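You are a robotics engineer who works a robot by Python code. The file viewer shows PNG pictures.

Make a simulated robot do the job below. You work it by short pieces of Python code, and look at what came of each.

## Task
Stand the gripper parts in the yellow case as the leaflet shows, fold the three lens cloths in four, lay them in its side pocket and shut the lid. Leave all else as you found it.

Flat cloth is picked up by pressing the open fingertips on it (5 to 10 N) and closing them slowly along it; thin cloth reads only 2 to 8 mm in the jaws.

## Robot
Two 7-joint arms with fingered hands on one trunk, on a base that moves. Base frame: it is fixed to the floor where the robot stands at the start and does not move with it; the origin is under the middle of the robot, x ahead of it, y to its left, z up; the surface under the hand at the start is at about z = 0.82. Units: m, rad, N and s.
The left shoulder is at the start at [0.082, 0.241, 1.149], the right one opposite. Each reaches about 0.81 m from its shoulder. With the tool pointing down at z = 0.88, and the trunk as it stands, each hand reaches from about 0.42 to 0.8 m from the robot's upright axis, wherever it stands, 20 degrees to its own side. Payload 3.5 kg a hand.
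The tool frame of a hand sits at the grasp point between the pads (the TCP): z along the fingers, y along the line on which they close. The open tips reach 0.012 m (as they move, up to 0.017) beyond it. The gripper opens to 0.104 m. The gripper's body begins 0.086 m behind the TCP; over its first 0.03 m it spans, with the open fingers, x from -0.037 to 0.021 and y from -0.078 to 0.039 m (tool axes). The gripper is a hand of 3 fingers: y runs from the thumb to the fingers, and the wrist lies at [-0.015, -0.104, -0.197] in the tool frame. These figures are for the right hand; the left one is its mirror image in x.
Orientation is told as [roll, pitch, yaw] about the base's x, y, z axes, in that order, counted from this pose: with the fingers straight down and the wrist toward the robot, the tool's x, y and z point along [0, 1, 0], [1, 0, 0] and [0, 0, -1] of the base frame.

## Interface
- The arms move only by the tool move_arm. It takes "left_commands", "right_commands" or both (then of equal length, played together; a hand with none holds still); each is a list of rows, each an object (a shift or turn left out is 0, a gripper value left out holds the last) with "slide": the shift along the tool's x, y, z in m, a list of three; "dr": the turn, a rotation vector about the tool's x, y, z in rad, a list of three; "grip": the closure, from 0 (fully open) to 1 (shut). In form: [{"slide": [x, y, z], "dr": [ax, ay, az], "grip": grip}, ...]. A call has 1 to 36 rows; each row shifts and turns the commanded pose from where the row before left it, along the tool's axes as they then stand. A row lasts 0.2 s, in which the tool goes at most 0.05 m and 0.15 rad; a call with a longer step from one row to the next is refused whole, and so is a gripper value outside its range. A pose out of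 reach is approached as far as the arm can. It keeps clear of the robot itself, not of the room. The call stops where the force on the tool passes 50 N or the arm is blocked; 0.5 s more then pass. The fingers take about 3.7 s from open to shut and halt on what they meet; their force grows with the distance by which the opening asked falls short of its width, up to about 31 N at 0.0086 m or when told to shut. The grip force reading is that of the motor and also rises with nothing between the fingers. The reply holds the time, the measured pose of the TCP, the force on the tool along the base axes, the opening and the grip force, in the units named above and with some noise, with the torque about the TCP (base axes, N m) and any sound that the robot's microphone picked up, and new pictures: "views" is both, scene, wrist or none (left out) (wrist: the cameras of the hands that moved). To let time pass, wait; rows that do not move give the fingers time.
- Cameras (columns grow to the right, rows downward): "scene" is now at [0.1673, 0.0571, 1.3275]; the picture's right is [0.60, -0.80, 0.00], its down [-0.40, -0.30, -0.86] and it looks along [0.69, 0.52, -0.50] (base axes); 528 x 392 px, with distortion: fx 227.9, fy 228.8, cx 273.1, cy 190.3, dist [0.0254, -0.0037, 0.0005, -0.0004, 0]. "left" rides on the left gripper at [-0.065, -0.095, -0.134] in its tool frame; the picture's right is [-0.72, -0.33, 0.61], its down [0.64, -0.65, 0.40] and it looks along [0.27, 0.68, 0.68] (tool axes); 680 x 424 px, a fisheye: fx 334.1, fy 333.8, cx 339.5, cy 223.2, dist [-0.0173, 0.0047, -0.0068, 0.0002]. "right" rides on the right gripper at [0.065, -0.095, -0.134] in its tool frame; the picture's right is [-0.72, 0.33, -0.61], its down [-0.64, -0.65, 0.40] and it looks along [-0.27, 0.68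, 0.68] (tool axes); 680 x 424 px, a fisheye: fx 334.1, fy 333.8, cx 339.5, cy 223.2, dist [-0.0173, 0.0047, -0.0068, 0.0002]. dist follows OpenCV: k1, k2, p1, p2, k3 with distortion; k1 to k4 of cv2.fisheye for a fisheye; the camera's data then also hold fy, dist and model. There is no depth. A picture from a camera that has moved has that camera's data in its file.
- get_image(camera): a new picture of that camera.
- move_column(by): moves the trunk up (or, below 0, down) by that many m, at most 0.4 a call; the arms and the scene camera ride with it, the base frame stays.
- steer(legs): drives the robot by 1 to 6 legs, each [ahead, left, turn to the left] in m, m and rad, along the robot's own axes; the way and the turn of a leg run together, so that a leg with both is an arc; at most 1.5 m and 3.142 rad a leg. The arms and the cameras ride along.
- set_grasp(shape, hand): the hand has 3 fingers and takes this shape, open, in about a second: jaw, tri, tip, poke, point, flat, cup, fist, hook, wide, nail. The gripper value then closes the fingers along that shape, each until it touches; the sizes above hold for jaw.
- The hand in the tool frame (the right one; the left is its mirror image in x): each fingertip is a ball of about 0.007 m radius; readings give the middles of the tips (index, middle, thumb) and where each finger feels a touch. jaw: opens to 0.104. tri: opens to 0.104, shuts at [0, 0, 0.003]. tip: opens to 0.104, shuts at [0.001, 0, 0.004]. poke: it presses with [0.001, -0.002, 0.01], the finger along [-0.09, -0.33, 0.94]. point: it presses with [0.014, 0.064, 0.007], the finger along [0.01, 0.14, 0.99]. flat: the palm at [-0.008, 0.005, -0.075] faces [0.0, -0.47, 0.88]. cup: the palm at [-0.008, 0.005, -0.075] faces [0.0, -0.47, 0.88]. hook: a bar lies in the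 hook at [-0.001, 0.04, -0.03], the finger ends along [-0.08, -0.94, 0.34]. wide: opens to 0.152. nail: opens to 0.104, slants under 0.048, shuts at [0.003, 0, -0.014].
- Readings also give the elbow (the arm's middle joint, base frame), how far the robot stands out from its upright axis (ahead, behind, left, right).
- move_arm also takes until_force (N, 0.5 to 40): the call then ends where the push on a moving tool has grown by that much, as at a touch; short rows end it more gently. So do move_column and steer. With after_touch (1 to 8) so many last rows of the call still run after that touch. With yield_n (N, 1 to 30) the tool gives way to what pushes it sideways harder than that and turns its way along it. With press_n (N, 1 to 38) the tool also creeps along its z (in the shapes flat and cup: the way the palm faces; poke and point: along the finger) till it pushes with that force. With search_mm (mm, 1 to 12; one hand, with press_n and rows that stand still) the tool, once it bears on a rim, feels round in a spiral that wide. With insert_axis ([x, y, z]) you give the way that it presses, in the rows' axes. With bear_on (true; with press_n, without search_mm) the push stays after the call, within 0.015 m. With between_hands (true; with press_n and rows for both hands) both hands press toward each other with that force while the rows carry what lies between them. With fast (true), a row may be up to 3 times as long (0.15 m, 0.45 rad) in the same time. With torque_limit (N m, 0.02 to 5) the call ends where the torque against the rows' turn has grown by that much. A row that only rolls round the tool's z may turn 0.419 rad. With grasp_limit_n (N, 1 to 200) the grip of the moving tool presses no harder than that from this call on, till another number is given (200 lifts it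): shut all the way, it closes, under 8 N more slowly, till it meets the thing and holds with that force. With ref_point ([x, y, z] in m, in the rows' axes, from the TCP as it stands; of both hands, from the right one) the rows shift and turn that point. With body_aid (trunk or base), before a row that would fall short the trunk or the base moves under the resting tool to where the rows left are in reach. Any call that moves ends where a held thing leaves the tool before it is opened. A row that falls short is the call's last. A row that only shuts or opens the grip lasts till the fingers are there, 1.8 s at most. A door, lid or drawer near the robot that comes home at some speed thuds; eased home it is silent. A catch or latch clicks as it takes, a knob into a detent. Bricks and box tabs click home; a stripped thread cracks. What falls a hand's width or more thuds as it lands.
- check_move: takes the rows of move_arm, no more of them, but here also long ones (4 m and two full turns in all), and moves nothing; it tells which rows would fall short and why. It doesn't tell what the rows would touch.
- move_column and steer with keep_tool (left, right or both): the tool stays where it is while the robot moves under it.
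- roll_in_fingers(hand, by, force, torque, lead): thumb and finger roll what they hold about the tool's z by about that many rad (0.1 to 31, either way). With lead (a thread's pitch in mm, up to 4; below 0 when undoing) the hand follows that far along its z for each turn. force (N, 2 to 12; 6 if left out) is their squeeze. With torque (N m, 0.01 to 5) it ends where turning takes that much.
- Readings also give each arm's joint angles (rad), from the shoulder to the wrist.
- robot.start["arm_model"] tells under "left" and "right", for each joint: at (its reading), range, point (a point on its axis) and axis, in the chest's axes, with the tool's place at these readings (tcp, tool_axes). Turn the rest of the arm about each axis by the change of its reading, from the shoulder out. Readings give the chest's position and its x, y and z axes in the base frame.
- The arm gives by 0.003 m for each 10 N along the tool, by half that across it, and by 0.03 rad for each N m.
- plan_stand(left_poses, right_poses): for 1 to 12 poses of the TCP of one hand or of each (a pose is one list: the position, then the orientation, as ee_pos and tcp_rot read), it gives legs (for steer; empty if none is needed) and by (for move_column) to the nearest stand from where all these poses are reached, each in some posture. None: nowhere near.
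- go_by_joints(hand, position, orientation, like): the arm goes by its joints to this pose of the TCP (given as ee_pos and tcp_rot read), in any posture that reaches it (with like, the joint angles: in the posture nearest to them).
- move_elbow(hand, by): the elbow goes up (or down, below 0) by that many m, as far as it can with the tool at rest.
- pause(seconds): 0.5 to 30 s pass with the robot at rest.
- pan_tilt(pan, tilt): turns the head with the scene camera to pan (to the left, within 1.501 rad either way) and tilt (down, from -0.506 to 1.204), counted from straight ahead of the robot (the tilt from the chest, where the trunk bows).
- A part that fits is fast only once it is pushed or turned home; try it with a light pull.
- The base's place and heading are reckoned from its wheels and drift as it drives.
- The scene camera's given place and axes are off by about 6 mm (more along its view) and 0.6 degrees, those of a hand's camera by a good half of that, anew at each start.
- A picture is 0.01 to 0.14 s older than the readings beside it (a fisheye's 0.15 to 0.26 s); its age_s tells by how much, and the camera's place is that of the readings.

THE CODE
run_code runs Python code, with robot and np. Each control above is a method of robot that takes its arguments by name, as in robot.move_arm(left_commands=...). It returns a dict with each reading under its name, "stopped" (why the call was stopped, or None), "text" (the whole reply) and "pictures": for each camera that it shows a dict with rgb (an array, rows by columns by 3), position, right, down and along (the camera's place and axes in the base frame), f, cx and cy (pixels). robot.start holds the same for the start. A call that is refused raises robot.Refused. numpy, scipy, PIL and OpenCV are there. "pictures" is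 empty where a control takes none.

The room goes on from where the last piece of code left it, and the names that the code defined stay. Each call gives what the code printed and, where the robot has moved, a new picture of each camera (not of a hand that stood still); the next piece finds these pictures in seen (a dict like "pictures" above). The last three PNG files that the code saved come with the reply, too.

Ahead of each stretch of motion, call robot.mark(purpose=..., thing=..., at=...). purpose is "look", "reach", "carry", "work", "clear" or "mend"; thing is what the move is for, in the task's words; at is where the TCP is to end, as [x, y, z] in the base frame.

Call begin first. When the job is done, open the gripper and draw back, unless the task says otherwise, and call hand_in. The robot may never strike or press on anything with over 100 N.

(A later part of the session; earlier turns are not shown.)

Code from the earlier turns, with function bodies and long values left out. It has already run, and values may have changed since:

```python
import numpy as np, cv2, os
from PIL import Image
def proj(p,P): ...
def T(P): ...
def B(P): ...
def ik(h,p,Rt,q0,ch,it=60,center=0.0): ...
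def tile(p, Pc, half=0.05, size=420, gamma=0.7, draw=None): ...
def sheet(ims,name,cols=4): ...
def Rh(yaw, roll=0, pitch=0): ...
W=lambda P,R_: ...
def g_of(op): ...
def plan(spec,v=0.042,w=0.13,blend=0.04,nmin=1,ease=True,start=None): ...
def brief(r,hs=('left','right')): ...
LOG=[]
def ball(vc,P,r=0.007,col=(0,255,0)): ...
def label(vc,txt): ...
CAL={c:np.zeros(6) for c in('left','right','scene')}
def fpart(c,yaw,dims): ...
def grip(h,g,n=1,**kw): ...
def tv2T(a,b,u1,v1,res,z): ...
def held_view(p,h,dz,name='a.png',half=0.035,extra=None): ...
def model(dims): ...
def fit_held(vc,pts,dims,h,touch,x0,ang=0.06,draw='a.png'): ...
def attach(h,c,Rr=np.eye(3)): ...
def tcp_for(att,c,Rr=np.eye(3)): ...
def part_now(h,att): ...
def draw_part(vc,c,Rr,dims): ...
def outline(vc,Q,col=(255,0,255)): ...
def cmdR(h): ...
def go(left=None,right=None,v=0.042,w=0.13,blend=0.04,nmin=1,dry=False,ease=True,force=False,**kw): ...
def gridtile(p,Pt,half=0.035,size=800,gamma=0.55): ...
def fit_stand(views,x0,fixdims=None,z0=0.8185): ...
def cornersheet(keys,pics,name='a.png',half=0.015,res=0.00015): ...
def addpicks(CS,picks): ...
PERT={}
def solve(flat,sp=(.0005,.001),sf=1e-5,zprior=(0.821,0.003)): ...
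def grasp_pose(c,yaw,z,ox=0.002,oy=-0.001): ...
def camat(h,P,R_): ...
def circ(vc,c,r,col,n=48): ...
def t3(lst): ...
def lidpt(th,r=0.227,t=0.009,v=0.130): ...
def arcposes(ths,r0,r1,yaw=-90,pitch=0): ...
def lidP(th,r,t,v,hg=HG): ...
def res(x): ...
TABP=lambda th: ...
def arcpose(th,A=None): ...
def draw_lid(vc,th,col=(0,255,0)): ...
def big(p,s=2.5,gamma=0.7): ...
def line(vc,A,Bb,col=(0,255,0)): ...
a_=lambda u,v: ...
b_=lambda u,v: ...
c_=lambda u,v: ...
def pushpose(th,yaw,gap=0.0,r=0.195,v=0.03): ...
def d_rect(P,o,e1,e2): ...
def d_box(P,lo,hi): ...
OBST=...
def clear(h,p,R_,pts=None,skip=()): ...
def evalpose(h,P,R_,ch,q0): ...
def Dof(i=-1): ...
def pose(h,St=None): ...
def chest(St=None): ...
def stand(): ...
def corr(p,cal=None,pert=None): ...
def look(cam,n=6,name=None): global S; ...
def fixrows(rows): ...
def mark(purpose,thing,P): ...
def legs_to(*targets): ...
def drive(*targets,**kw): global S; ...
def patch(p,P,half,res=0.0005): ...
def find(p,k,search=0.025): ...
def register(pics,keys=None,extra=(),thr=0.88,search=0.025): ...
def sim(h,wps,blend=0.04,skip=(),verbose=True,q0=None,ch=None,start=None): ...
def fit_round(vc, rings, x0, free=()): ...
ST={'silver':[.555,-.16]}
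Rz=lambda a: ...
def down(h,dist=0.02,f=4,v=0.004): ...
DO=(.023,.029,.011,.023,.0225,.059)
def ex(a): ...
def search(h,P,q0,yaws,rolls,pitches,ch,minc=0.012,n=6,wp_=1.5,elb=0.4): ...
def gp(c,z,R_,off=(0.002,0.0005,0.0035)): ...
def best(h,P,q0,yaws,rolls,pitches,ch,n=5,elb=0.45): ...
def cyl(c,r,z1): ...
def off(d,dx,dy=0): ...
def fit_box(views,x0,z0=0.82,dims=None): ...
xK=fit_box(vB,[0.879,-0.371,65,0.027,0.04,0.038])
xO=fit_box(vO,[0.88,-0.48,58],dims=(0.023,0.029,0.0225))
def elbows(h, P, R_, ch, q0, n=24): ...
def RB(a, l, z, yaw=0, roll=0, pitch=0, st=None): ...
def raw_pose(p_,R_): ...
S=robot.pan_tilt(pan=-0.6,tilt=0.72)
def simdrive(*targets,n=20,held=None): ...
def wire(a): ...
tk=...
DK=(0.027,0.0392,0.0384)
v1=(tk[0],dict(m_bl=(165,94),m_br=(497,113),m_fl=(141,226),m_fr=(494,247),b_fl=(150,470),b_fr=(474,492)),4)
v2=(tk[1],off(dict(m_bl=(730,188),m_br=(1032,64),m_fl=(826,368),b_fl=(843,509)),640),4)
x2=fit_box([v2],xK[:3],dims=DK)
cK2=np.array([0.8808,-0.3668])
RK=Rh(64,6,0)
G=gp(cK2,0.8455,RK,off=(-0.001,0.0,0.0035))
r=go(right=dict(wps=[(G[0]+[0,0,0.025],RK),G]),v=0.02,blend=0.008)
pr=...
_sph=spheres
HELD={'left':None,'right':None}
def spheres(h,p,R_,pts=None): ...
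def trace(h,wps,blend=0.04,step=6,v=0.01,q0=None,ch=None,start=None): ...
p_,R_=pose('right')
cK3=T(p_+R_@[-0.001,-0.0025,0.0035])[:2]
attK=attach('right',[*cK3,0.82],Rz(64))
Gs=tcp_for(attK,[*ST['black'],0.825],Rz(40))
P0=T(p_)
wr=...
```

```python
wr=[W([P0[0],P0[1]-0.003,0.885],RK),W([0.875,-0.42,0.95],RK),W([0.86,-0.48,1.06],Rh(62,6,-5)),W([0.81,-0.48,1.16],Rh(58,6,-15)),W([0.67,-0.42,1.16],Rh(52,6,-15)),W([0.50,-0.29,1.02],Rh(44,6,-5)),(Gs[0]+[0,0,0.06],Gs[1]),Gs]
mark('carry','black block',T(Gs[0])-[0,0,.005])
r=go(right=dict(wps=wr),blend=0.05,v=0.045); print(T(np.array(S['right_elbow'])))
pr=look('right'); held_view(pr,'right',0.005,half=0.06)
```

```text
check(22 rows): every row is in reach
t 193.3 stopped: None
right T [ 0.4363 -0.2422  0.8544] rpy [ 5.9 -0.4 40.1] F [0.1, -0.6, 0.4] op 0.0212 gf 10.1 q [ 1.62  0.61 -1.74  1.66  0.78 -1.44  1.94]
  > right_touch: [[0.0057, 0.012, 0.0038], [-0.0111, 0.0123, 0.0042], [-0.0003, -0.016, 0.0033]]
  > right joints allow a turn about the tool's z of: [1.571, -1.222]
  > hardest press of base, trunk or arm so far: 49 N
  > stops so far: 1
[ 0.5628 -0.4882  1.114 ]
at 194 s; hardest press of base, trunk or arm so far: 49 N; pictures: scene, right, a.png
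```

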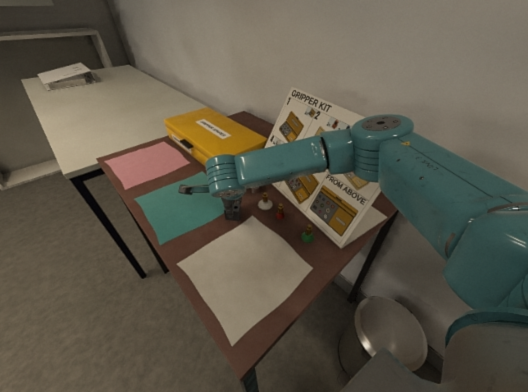

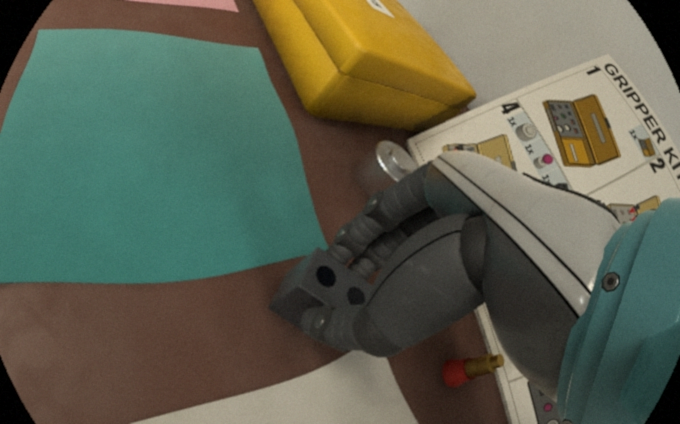

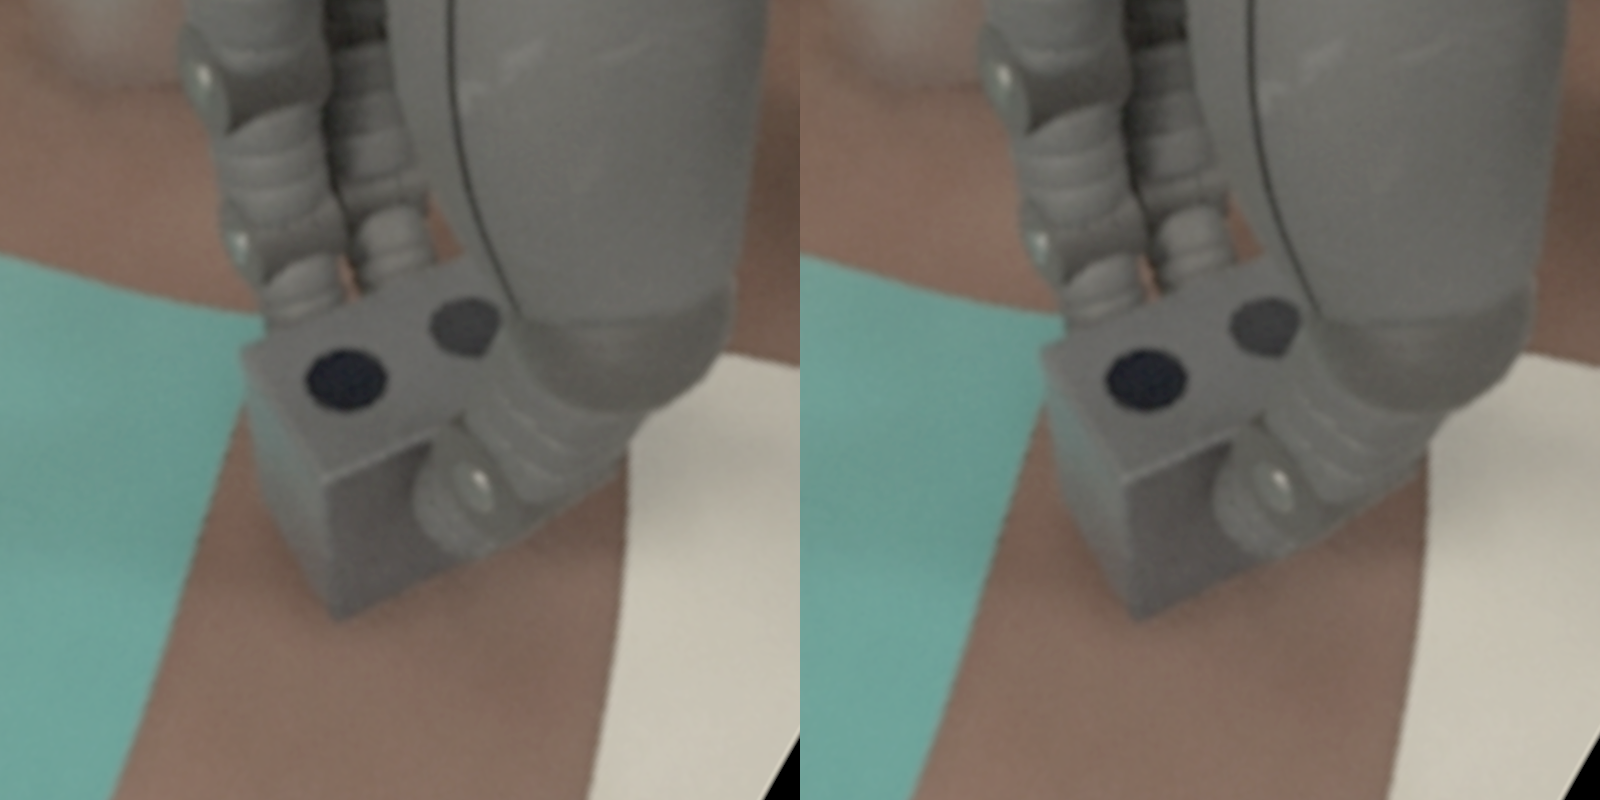

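```python
down('right',0.006,f=3,v=0.004); tch=S.get('right_touch')
mark('clear','black block',T(pose('right')[0]))
grip('right',g_of(0.042)); HELD['right']=None
pr=look('right'); prD=pr; tD=label(tile(pr,B([*ST['black'],0.84]),0.04,700,0.6),'k'); sheet([tD],'a.png',1)
p_,Rn=pose('right'); P0=T(p_)
cO3=np.array([0.8795,-0.478]); RO=Rh(57.5)
del OBST['orange']
wr=[W([P0[0],P0[1],0.91],Rn),W([0.50,-0.29,1.01],Rh(44,4,-5)),W([0.67,-0.43,1.135],Rh(52,2,-15)),W([0.80,-0.52,1.135],Rh(56,2,-15)),W([0.865,-0.52,1.03],Rh(57,1,-5)),W([0.879,-0.485,0.94],RO),W([*cO3,0.905],RO)]
sim('right',wr,blend=0.05); go(right=dict(wps=wr),blend=0.05,dry=True,v=0.045)
```

```text
check(2 rows): every row is in reach
t 194.8 stopped: stopped in row 2 (right hand): the force on the tool changed by as much as was asked; the commanded pose now lies on the row's line, as far along as the tool got
right T [ 0.4366 -0.2423  0.8542] rpy [ 5.9 -0.4 40. ] F [0.0, -0.6, 0.7] op 0.0208 gf 9.9 q [ 1.62  0.61 -1.73  1.66  0.78 -1.44  1.94]
  > right_touch: [[0.0062, 0.0126, 0.0045], [-0.0093, 0.0111, 0.0044], [0.0006, -0.016, 0.0031]]
  > right joints allow a turn about the tool's z of: [1.571, -1.222]
  > hardest press of base, trunk or arm so far: 49 N
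  > stops so far: 1
  > stopped in row 2 (right hand): the force on the tool changed by as much as was asked; the commanded pose now lies on the row's line, as far along as the tool got
t 196.2 stopped: None
right T [ 0.4365 -0.2423  0.8538] rpy [ 5.9 -0.4 40.1] F [0.3, -0.9, -0.2] op 0.0384 gf 0.1 q [ 1.62  0.61 -1.73  1.66  0.78 -1.44  1.94]
  > left_mean force: [-0.29, 0.59, -0.05]
  > right_mean force: [0.12, -0.65, 0.35]
  > right joints allow a turn about the tool's z of: [1.571, -1.222]
  > hardest press of base, trunk or arm so far: 49 N
  > stops so far: 1
sim err 0.000 mg 0.32 [ 2.01  1.67 -1.97  1.34  1.5  -0.8   0.13] {'leaflet': (0.021, 'cam', [0.88, -0.49, 0.95]), 'wall': (0.036, 'palm', [0.88, -0.48, 0.91])}
check(20 rows): every row is in reach
at 197 s; hardest press of base, trunk or arm so far: 49 N; pictures: scene, right, a.png
```

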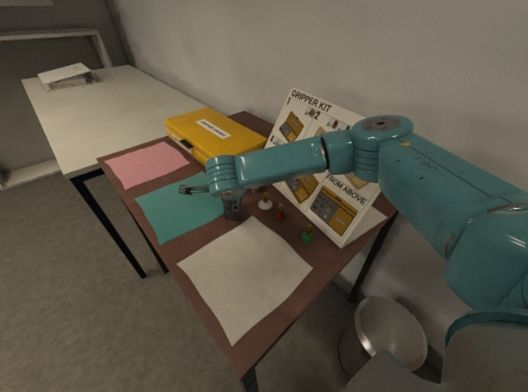

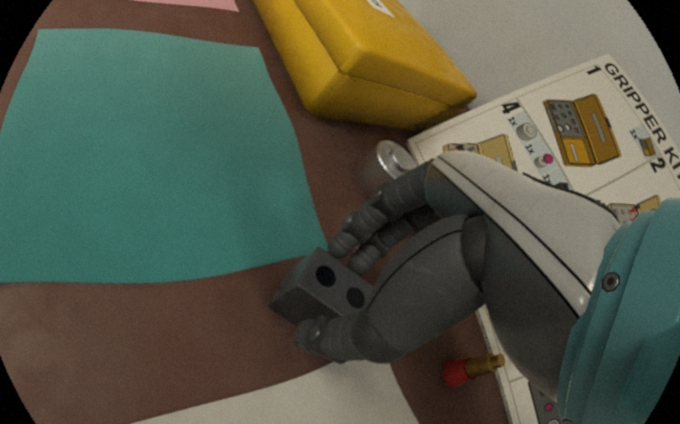

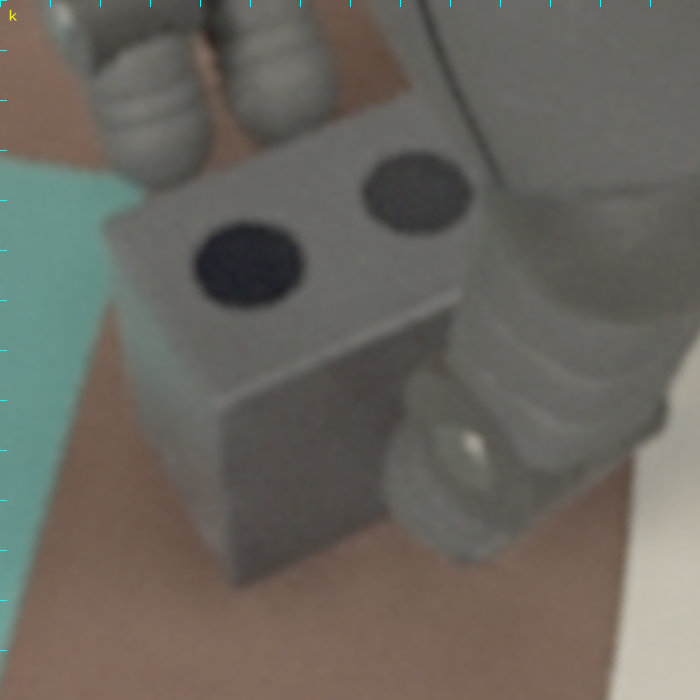

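```python
xKs=fit_box([(tD,dict(m_bl=(102,220),m_fl=(219,403),b_fl=(238,590)),4)],[*ST['black'],40],dims=DK)
print('in tool',(Rn.T@(B([*xKs[:2],0.85])-p_)).round(4),tch)
wr=[W([P0[0],P0[1],0.91],Rn),W([0.50,-0.29,1.01],Rh(44,4,-5)),W([0.67,-0.43,1.135],Rh(52,4,-15)),W([0.80,-0.53,1.135],Rh(56,5,-15)),W([0.868,-0.53,1.03],Rh(57,6,-5)),W([0.880,-0.49,0.94],Rh(57.5,4)),W([*cO3,0.903],RO)]
sim('right',wr,blend=0.05)
mark('reach','orange gripper finger',[*cO3,0.867])
r=go(right=dict(wps=wr,grip=g_of(0.036),gfrom=0.4),blend=0.05,v=0.045); print(T(np.array(S['right_elbow'])))
pr=look('right'); prE=pr; tE=label(tile(pr,B([*cO3,0.85]),0.045,800,0.55),'o'); sheet([tE],'a.png',1)
```

```text
[ 0.4362 -0.2422 39.9031] res 1.2
in tool [-0.0001 -0.0002  0.0038] [[0.0062, 0.0126, 0.0045], [-0.0093, 0.0111, 0.0044], [0.0006, -0.016, 0.0031]]
sim err 0.000 mg 0.32 [ 2.03  1.67 -1.99  1.34  1.5  -0.79  0.13] {'leaflet': (0.03, 'cam', [0.88, -0.49, 0.93]), 'wall': (0.032, 'palm', [0.88, -0.49, 0.94])}
check(21 rows): every row is in reach
t 201.4 stopped: None
right T [ 0.8784 -0.4784  0.9025] rpy [-0.   0.2 57.3] F [0.4, -0.4, 0.1] op 0.0351 gf 0.0 q [ 1.96  1.67 -1.93  1.35  1.5  -0.79  0.14]
  > right joints allow a turn about the tool's z of: [2.094, -0.873]
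  > hardest press of base, trunk or arm so far: 49 N
  > stops so far: 1
[ 0.6818 -0.765   1.14  ]
at 202 s; hardest press of base, trunk or arm so far: 49 N; pictures: scene, right, a.png
```

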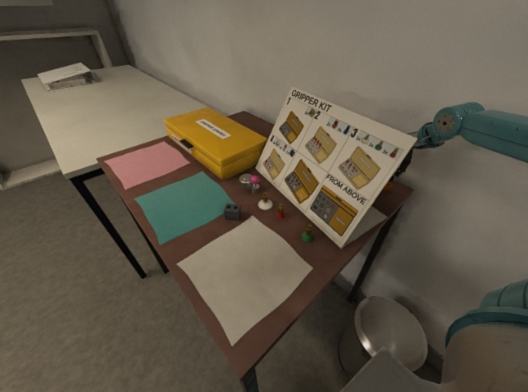

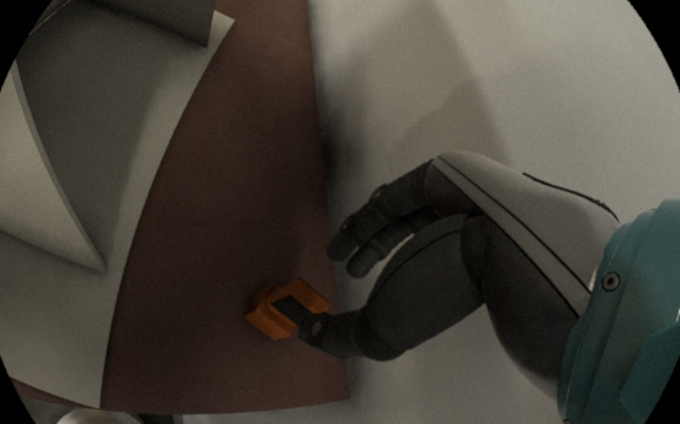

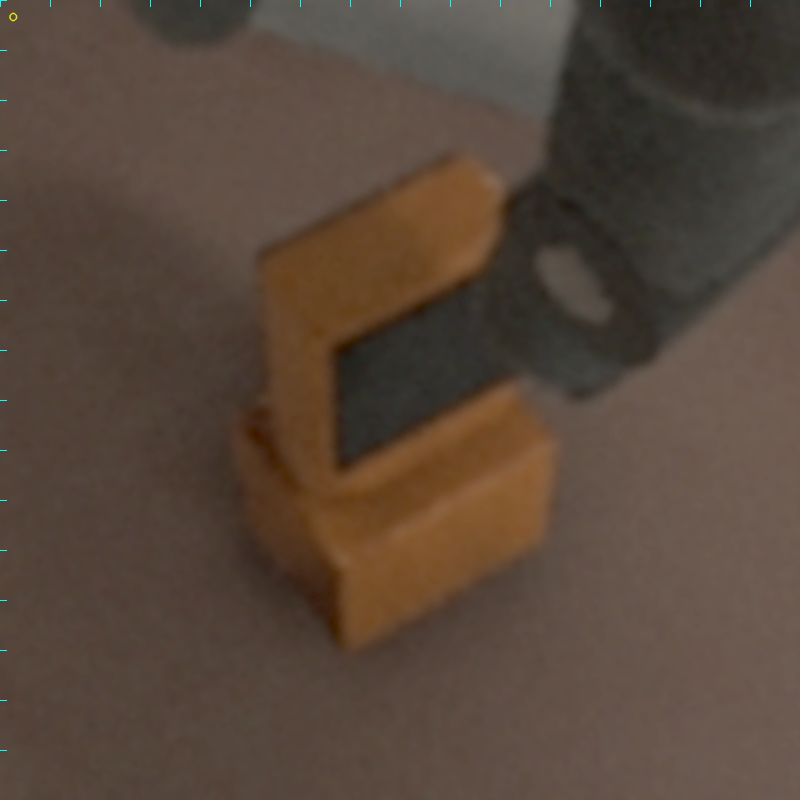

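```python
vE=(tE,dict(t_bl=(258,256),t_br=(462,150),m_bl=(238,432),m_fl=(342,563),m_fr=(557,440),b_fl=(347,653),b_fr=(549,540)),4)
xE=fit_stand([vE],xO,fixdims=DO,z0=0.82); xE2=fit_stand([vE],list(xO)+list(DO),z0=0.82)
t_=tile(prE,B([*cO3,0.85]),0.045,800,0.55); draw_part(t_,np.array([*xE[:2],0.82]),Rz(xE[2]),DO); 
p_,R_=pose('right')
for tp in S['right_fingertips']: ball(t_,p_+R_@np.array(tp),0.007,(255,0,0))
t2=tile(prE,p_,0.06,800,0.55)
for tp in S['right_fingertips']: ball(t2,p_+R_@np.array(tp),0.007,(255,0,0))
sheet([t_,t2],'a.png',2); print(CAL,PERT.keys())
```

```text
[ 0.8796 -0.4774 56.3987] res 2.8
[ 0.8789 -0.4783 55.9171  0.0212  0.0296  0.014   0.0246  0.0236  0.0594] res 1.0
{'left': array([-0.0026,  0.0039, -0.001 ,  0.0004,  0.0007,  0.0039, -0.    ]), 'right': array([-0.0019, -0.0002, -0.0023, -0.0023, -0.0007,  0.0057, -0.    ]), 'scene': array([ 0.0022,  0.0001, -0.002 , -0.0058,  0.0006,  0.0091, -0.    ])} dict_keys(['L', 'L1', 'R', 'R1', 'l2', 'l4', 'l7', 'l9', 's1', 's2', 'l11'])
at 202 s; hardest press of base, trunk or arm so far: 49 N; pictures: a.png
```

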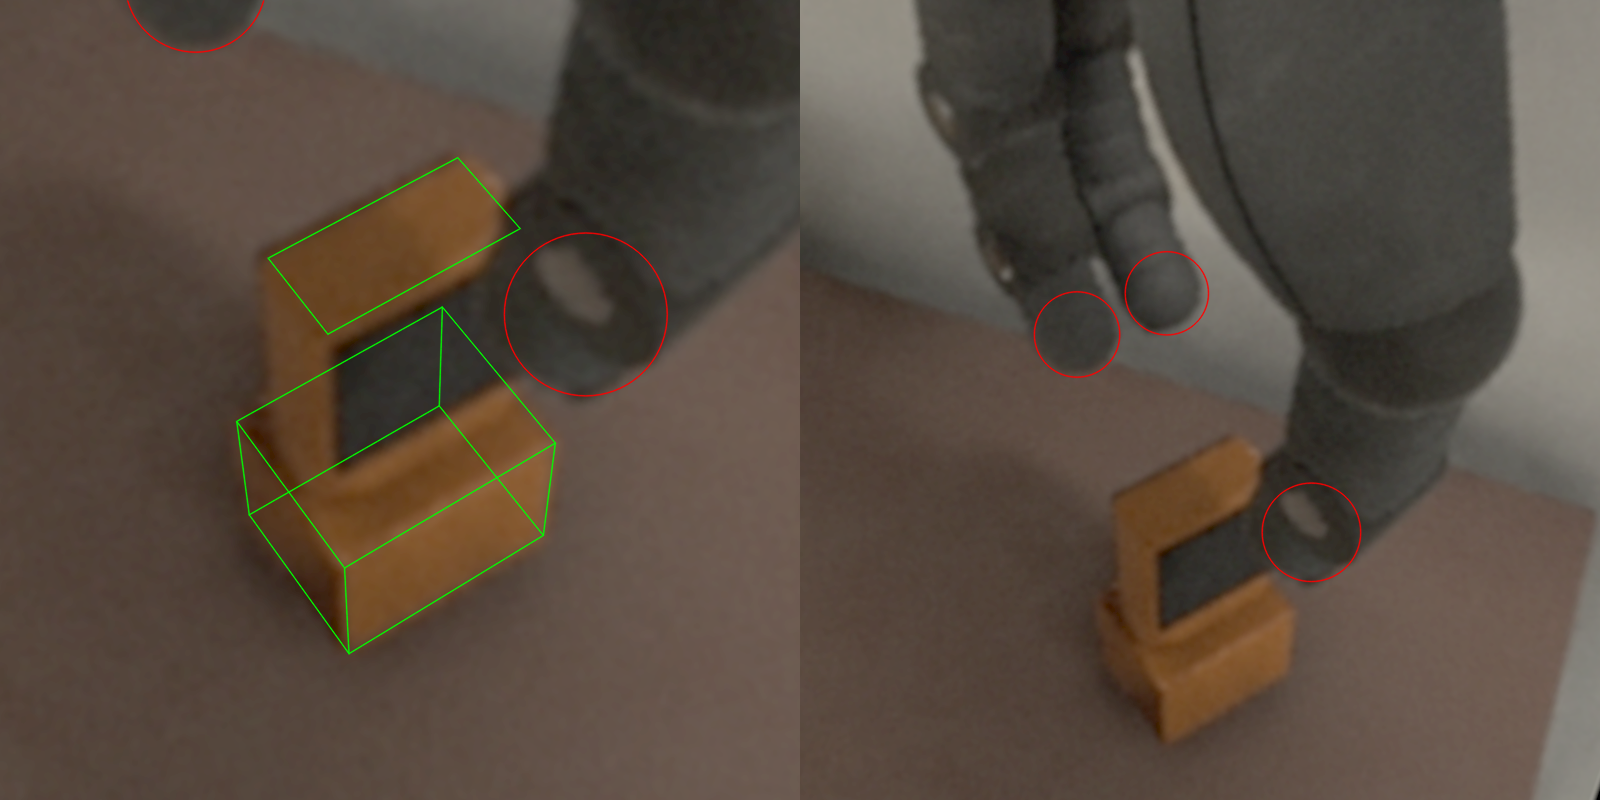

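```python
cO4=np.array([0.8791,-0.4781]); RO=Rh(56.2); G=gp(cO4,0.8635,RO,off=(-0.002,0.0,0.0035)); print(T(G[0]))
r=go(right=dict(wps=[(G[0]+[0,0,0.025],RO),G]),v=0.02,blend=0.008)
if r and not r['stopped']:
    grip('right',1.0,grasp_limit_n=18)
    pr=look('right'); prF=pr; tF=held_view(pr,'right',0.015,half=0.045,extra=lambda a:draw_part(a,np.array([*cO4,0.82]),Rz(56.2),DO)); print(S['right_fingertips'])
```

```text
[ 0.8774 -0.477   0.867 ]
check(2 rows): every row is in reach
t 202.6 stopped: None
right T [ 0.878  -0.4771  0.867 ] rpy [ 0.   0.1 56.2] F [0.3, -0.6, 0.1] op 0.0351 gf 0.1 q [ 1.88  1.63 -2.    1.32  1.52 -0.66  0.19]
  > right joints allow a turn about the tool's z of: [2.094, -0.873]
  > hardest press of base, trunk or arm so far: 49 N
  > stops so far: 1
t 204.3 stopped: None
right T [ 0.8776 -0.4766  0.8677] rpy [-0.   0.1 56.4] F [0.2, -0.5, 1.1] op 0.0073 gf 18.0 q [ 1.88  1.63 -1.99  1.33  1.52 -0.66  0.19]
  > left_mean force: [-0.79, 0.41, 0.18]
  > right_mean force: [0.19, -0.59, 0.45]
  > right_touch: [[0.0056, 0.0053, 0.0058], [-0.0112, 0.0063, 0.004], [0.0004, -0.0105, 0.0024]]
  > right joints allow a turn about the tool's z of: [2.094, -0.873]
  > hardest press of base, trunk or arm so far: 49 N
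  > stops so far: 1
[[0.0049, 0.0083, 0.0041], [-0.0104, 0.0108, 0.0036], [-0.0008, -0.0147, 0.0033]]
at 205 s; hardest press of base, trunk or arm so far: 49 N; pictures: scene, right, a.png
```

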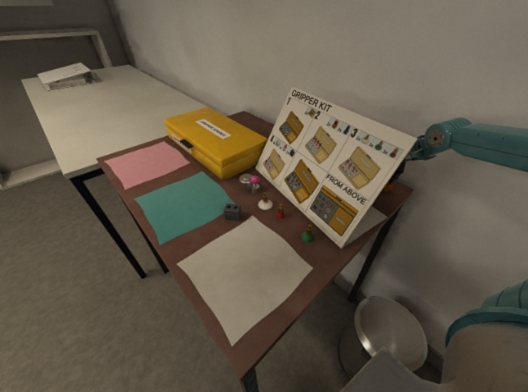

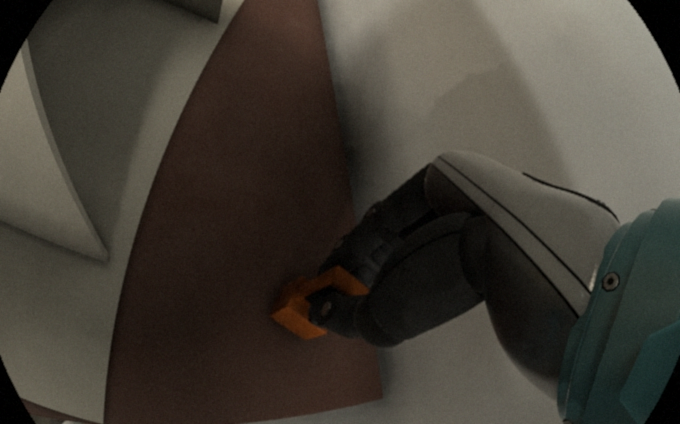

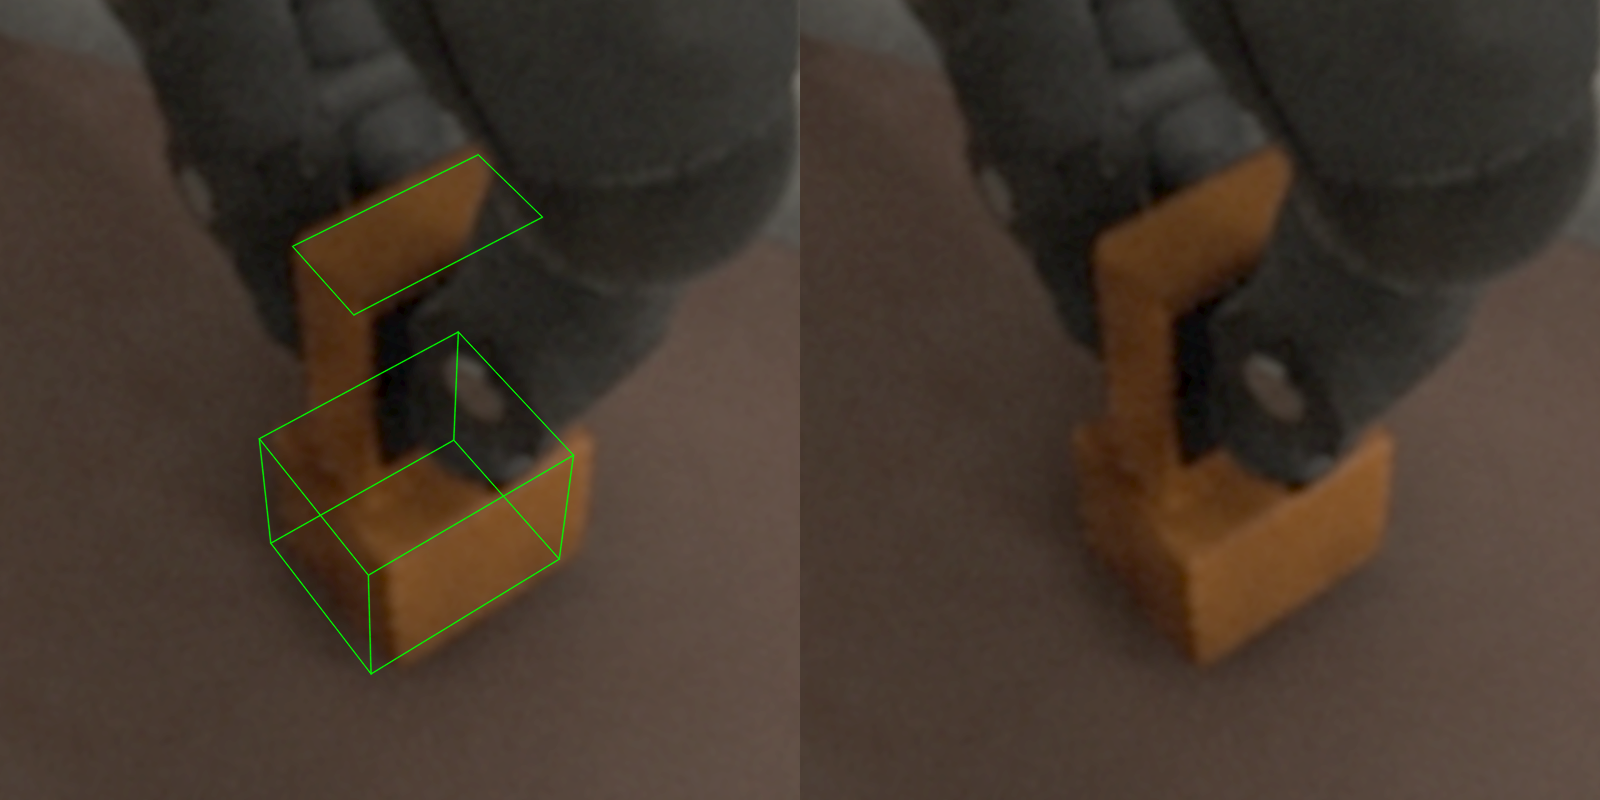

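```python
HELD['right']=(np.array([0,0,0.025]),0.028)
def profile_view(p,tool,x=0.0,res=0.0004,y=(-0.14,0.10),z=(-0.2,0.04)):
    p_,R_=tool; ys=np.arange(y[0],y[1],res); zs=np.arange(z[0],z[1],res); Y,Zz=np.meshgrid(ys,zs)
    P=p_+np.c_[np.full(Y.size,x),Y.ravel(),Zz.ravel()]@R_.T; uv=proj(p,P).reshape(Y.shape+(2,)).astype(np.float32)
    im=(255*(cv2.remap(p['rgb'],uv[...,0],uv[...,1],cv2.INTER_CUBIC)/255.)**0.6).astype(np.uint8)
    for a in np.arange(-0.2,0.11,0.02):
        i=int((a-y[0])/res); j=int((a-z[0])/res); cv2.line(im,(i,0),(i,im.shape[0]),(0,255,255) if abs(a)<1e-6 else(150,150,0),1); cv2.line(im,(0,j),(im.shape[1],j),(0,255,255) if abs(a)<1e-6 else(150,150,0),1)
    return im
L={p['name']:p for p in LOG}
ims=[profile_view(corr(L['s66']),L['r67']['tool']),profile_view(corr(L['s61']),L['r62']['tool']) if False else profile_view(corr(L['s65']),L['r64']['tool'])]
print(robot.start['left_opening'],robot.start['left_fingertips'],list(robot.start['pictures']))
st_=robot.start['pictures']['scene']; 
sheet(ims,'a.png',2); Image.fromarray(cv2.resize(st_['rgb'],None,fx=3,fy=3,interpolation=cv2.INTER_CUBIC)).save('b.png')
Image.fromarray(cv2.resize(robot.start['pictures']['left']['rgb'],None,fx=2,fy=2,interpolation=cv2.INTER_CUBIC)).save('c.png')
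```

```text
0.1035 [[-0.0054, 0.0573, 0.0035], [0.011, 0.0599, 0.004], [-0.0006, -0.0587, 0.0021]] ['scene', 'right', 'left']
at 205 s; hardest press of base, trunk or arm so far: 49 N; pictures: a.png, b.png, c.png
```

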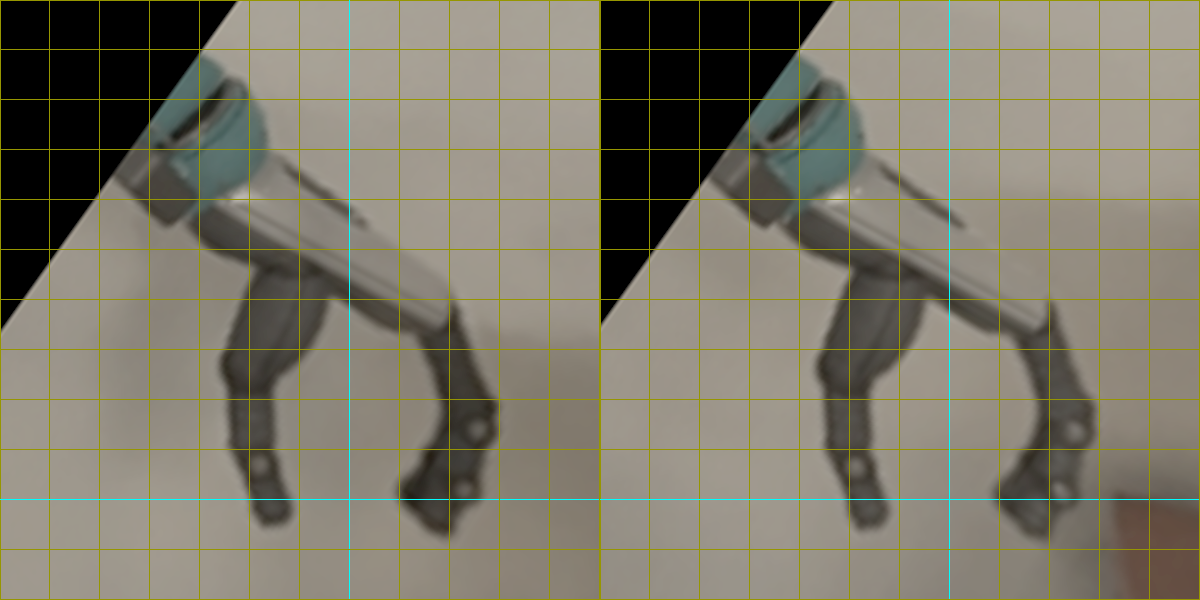

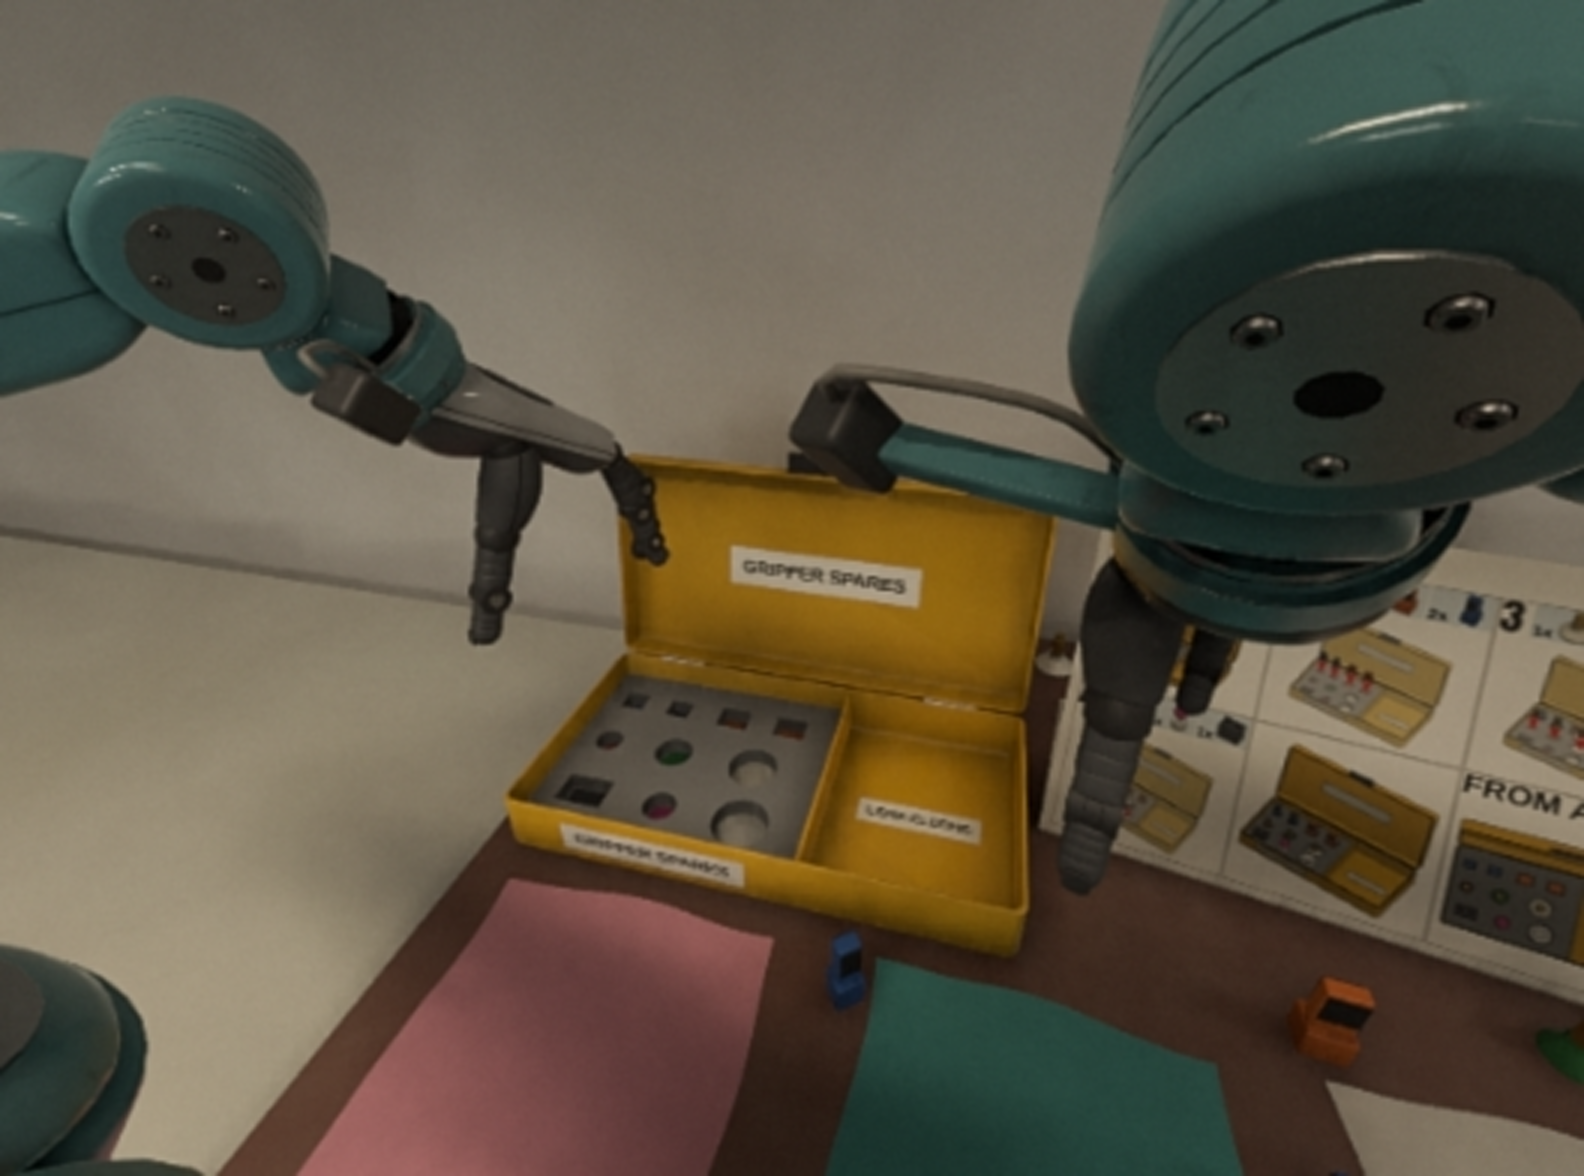

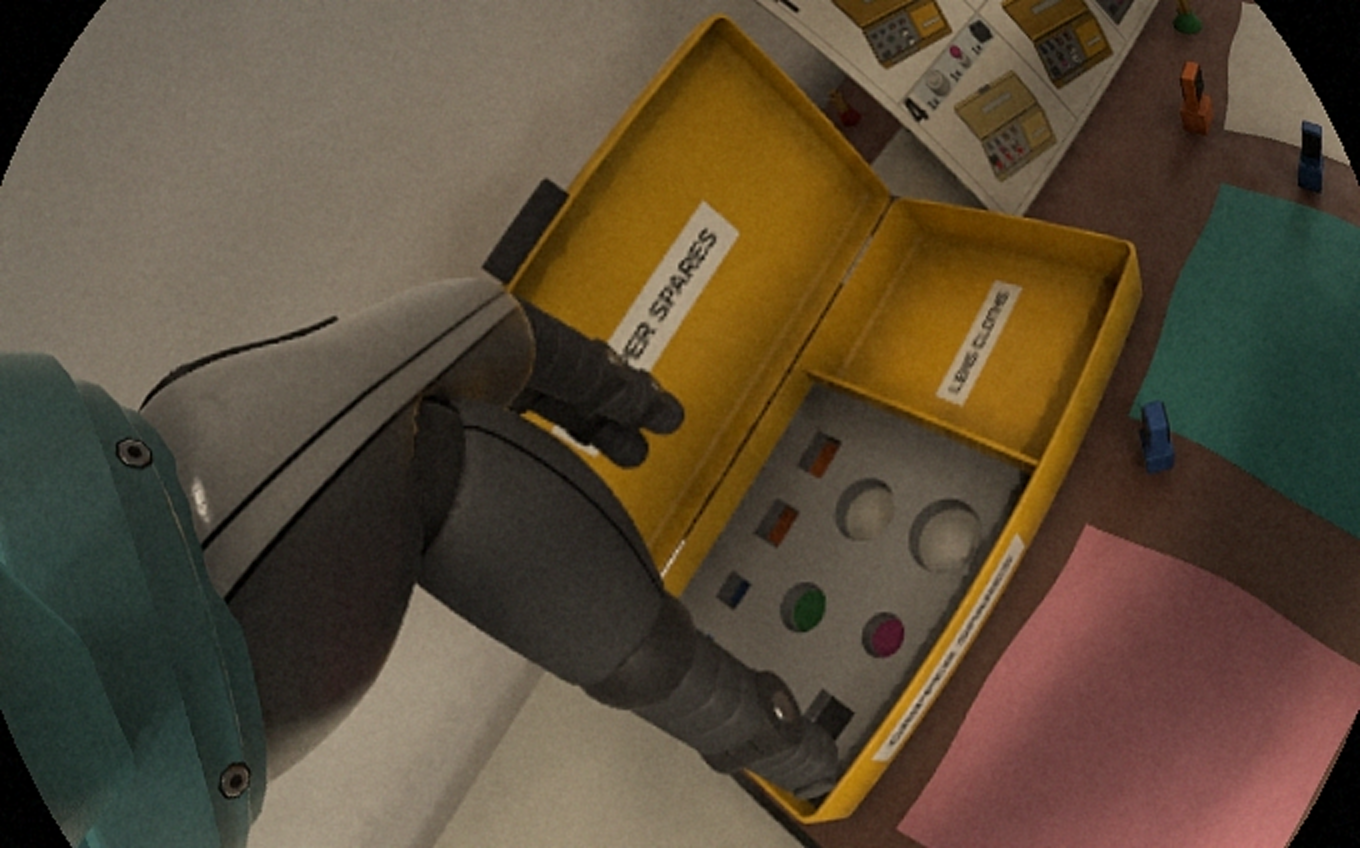

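```python
p_,R_=pose('right'); P0=T(p_); attO=attach('right',[*cO4,0.82],Rz(56.2))
PE,RE=RB(0.48,-0.40,1.13,yaw=-16,pitch=-10); print(PE)
wr=[W([P0[0],P0[1],0.895],RO),W([0.878,-0.495,0.95],Rh(57,4)),W([0.865,-0.53,1.04],Rh(57,6,-5)),W([0.80,-0.53,1.17],Rh(58,4,-12)),W([0.69,-0.45,1.175],Rh(62,2,-12)),W(PE,RE)]
sim('right',wr,blend=0.05)
mark('carry','orange gripper finger',[0.675,0.2,0.879])
r=go(right=dict(wps=wr),blend=0.05,v=0.045); print(T(np.array(S['right_elbow'])))
simdrive((-0.05,-0.78,72),(-0.07,-0.25,30),(0.0,0.08,13))
pr=look('right'); held_view(pr,'right',0.015,half=0.045)
```

```text
[ 0.6045 -0.3944  1.13  ]
sim err 0.000 mg 0.38 [ 2.09  1.42 -1.35  2.13  1.24 -1.54  0.92] {'leaflet': (0.028, 'cam', [0.88, -0.49, 0.94]), 'gusset': (0.042, 'cam', [0.88, -0.48, 0.88]), 'wall': (0.034, 'palm', [0.88, -0.49, 0.94]), 'table': (0.006, 'held', [0.88, -0.48, 0.88])}
check(14 rows): every row is in reach
t 208.1 stopped: None
right T [ 0.6037 -0.394   1.1297] rpy [  0.2 -10.   64.7] F [0.8, -0.7, -0.3] op 0.0071 gf 18.0 q [ 2.15  1.43 -1.43  2.13  1.24 -1.53  0.94]
  > right_touch: [[0.0036, 0.0048, 0.0044], [-0.0111, 0.0057, 0.0027], [-0.0011, -0.0102, 0.0028]]
  > right joints allow a turn about the tool's z of: [2.269, -2.967]
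  > hardest press of base, trunk or arm so far: 49 N
  > stops so far: 1
[ 0.6816 -0.7009  1.183 ]
{'tableleg': (0.043, [0.13, -0.81, 1.41]), 'benchleg': (0.078, [0.13, -0.81, 1.41]), 'tabletop': (0.048, [-0.0, 0.08, 0.23])} min u -0.49
at 209 s; hardest press of base, trunk or arm so far: 49 N; pictures: scene, right, a.png
```

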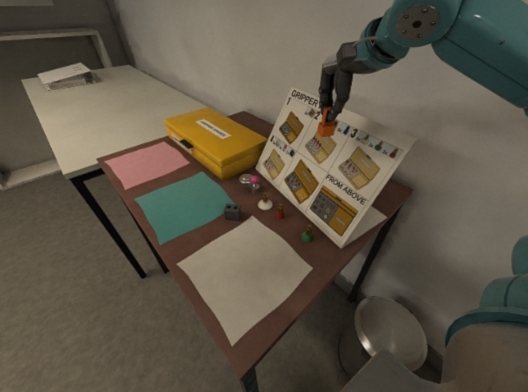

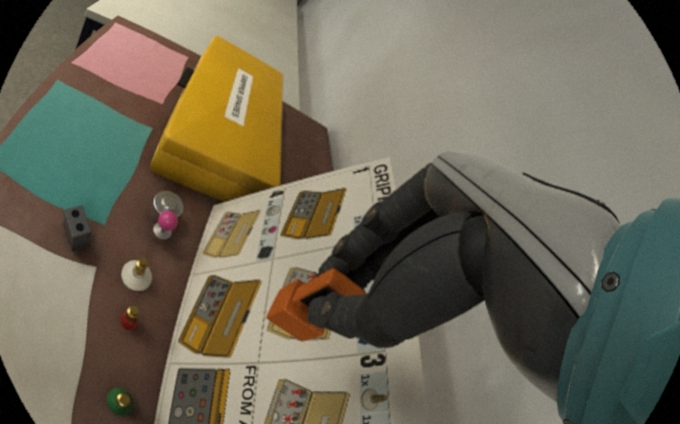

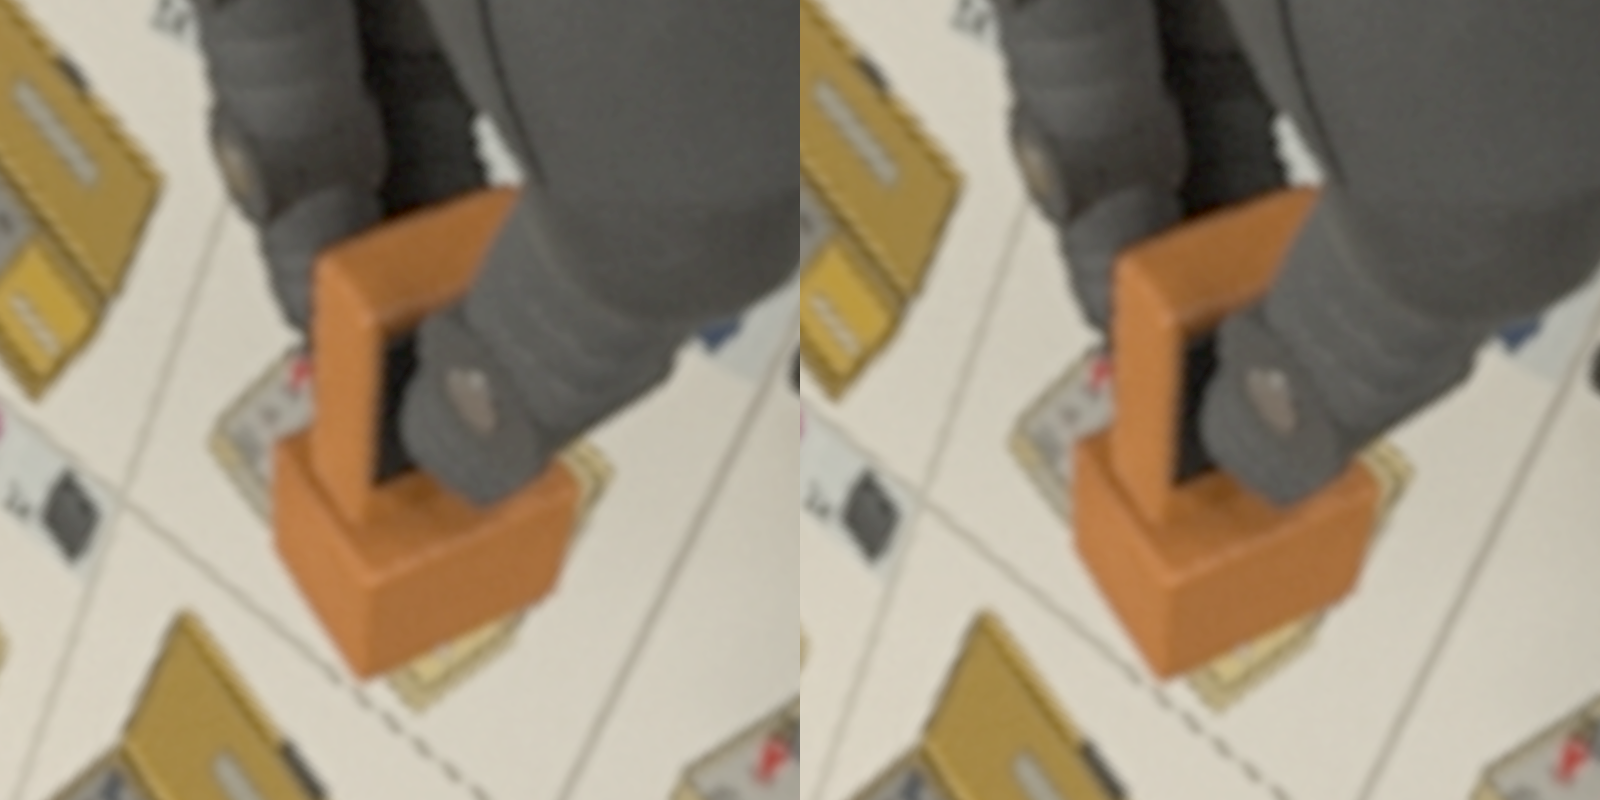

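```python
drive((-0.05,-0.78,72),(-0.07,-0.25,30),(0.0,0.08,13))
S=robot.pan_tilt(pan=-0.25,tilt=0.72)
ps=look('scene'); pr=look('right'); pl=look('left')
register([ps,pr,pl],search=0.05); brief(S)
ps=corr(ps); a=big(ps,3); draw_lid(a,0); Image.fromarray(a['rgb']).save('a.png')
a=big(corr(pl),2); draw_lid(a,0); Image.fromarray(a['rgb']).save('b.png')
```

```text
legs [[-0.018  0.186 -0.157]
 [ 0.408  0.357 -0.733]
 [ 0.187  0.282 -0.297]]
t 215.0 stopped: None
left T [0.4779 0.4043 0.9699] rpy [ 0.3 -5.  10.8] F [0.6, 1.1, 0.0] op 0.0313 gf 0.0 q [ 2.08  1.04 -1.94  2.16  0.95 -1.13  1.3 ]
right T [ 0.5514 -0.2362  1.1295] rpy [-0.1 -9.8 -5.3] F [-0.4, -0.9, -0.2] op 0.0071 gf 17.6 q [ 2.15  1.42 -1.43  2.13  1.24 -1.53  0.93]
  > right_touch: [[0.0042, 0.0054, 0.0039], [-0.0124, 0.0058, 0.0036], [-0.0001, -0.0102, 0.0035]]
  > hardest press of base, trunk or arm so far: 49 N
  > stops so far: 1
stand [ 0.006  0.067 10.986] [0.58, 0.24, 0.56, 0.6]
   s75 B 0.89 [  0. -38.]
   s75 C 0.99 [ -7.  -26.5]
   s75 D 0.93 [  5.5 -27. ]
   s75 E 0.98 [  7. -28.]
   s75 foot 0.92 [  2. -33.]
FR [ 0.0211  0.0073 -0.0119] res [ 0.7 -7.1 -1.   0.4  0.2  0.3  0.1 -0.4 -0.1  0.9] stand [-0.0009  0.0851 12.1571]
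t 216.7 stopped: None
left T [0.4643 0.4315 0.97  ] rpy [ 0.3 -5.  11.9] F [0.7, 0.9, 0.2] op 0.0313 gf 0.1 q [ 2.08  1.04 -1.94  2.16  0.96 -1.13  1.3 ]
right T [ 0.5507 -0.2075  1.1295] rpy [-0.  -9.8 -4.3] F [-0.5, -0.7, -0.4] op 0.0071 gf 18.1 q [ 2.15  1.42 -1.43  2.13  1.24 -1.53  0.93]
  > left_mean force: [0.62, 0.84, 0.16]
  > right_mean force: [-0.58, -0.64, -0.38]
  > right_touch: [[0.0041, 0.0049, 0.0042], [-0.0125, 0.0057, 0.0042], [-0.001, -0.0098, 0.0031]]
  > hardest press of base, trunk or arm so far: 49 N
  > stops so far: 1
at 217 s; hardest press of base, trunk or arm so far: 49 N; pictures: scene, right, left, a.png, b.png
```

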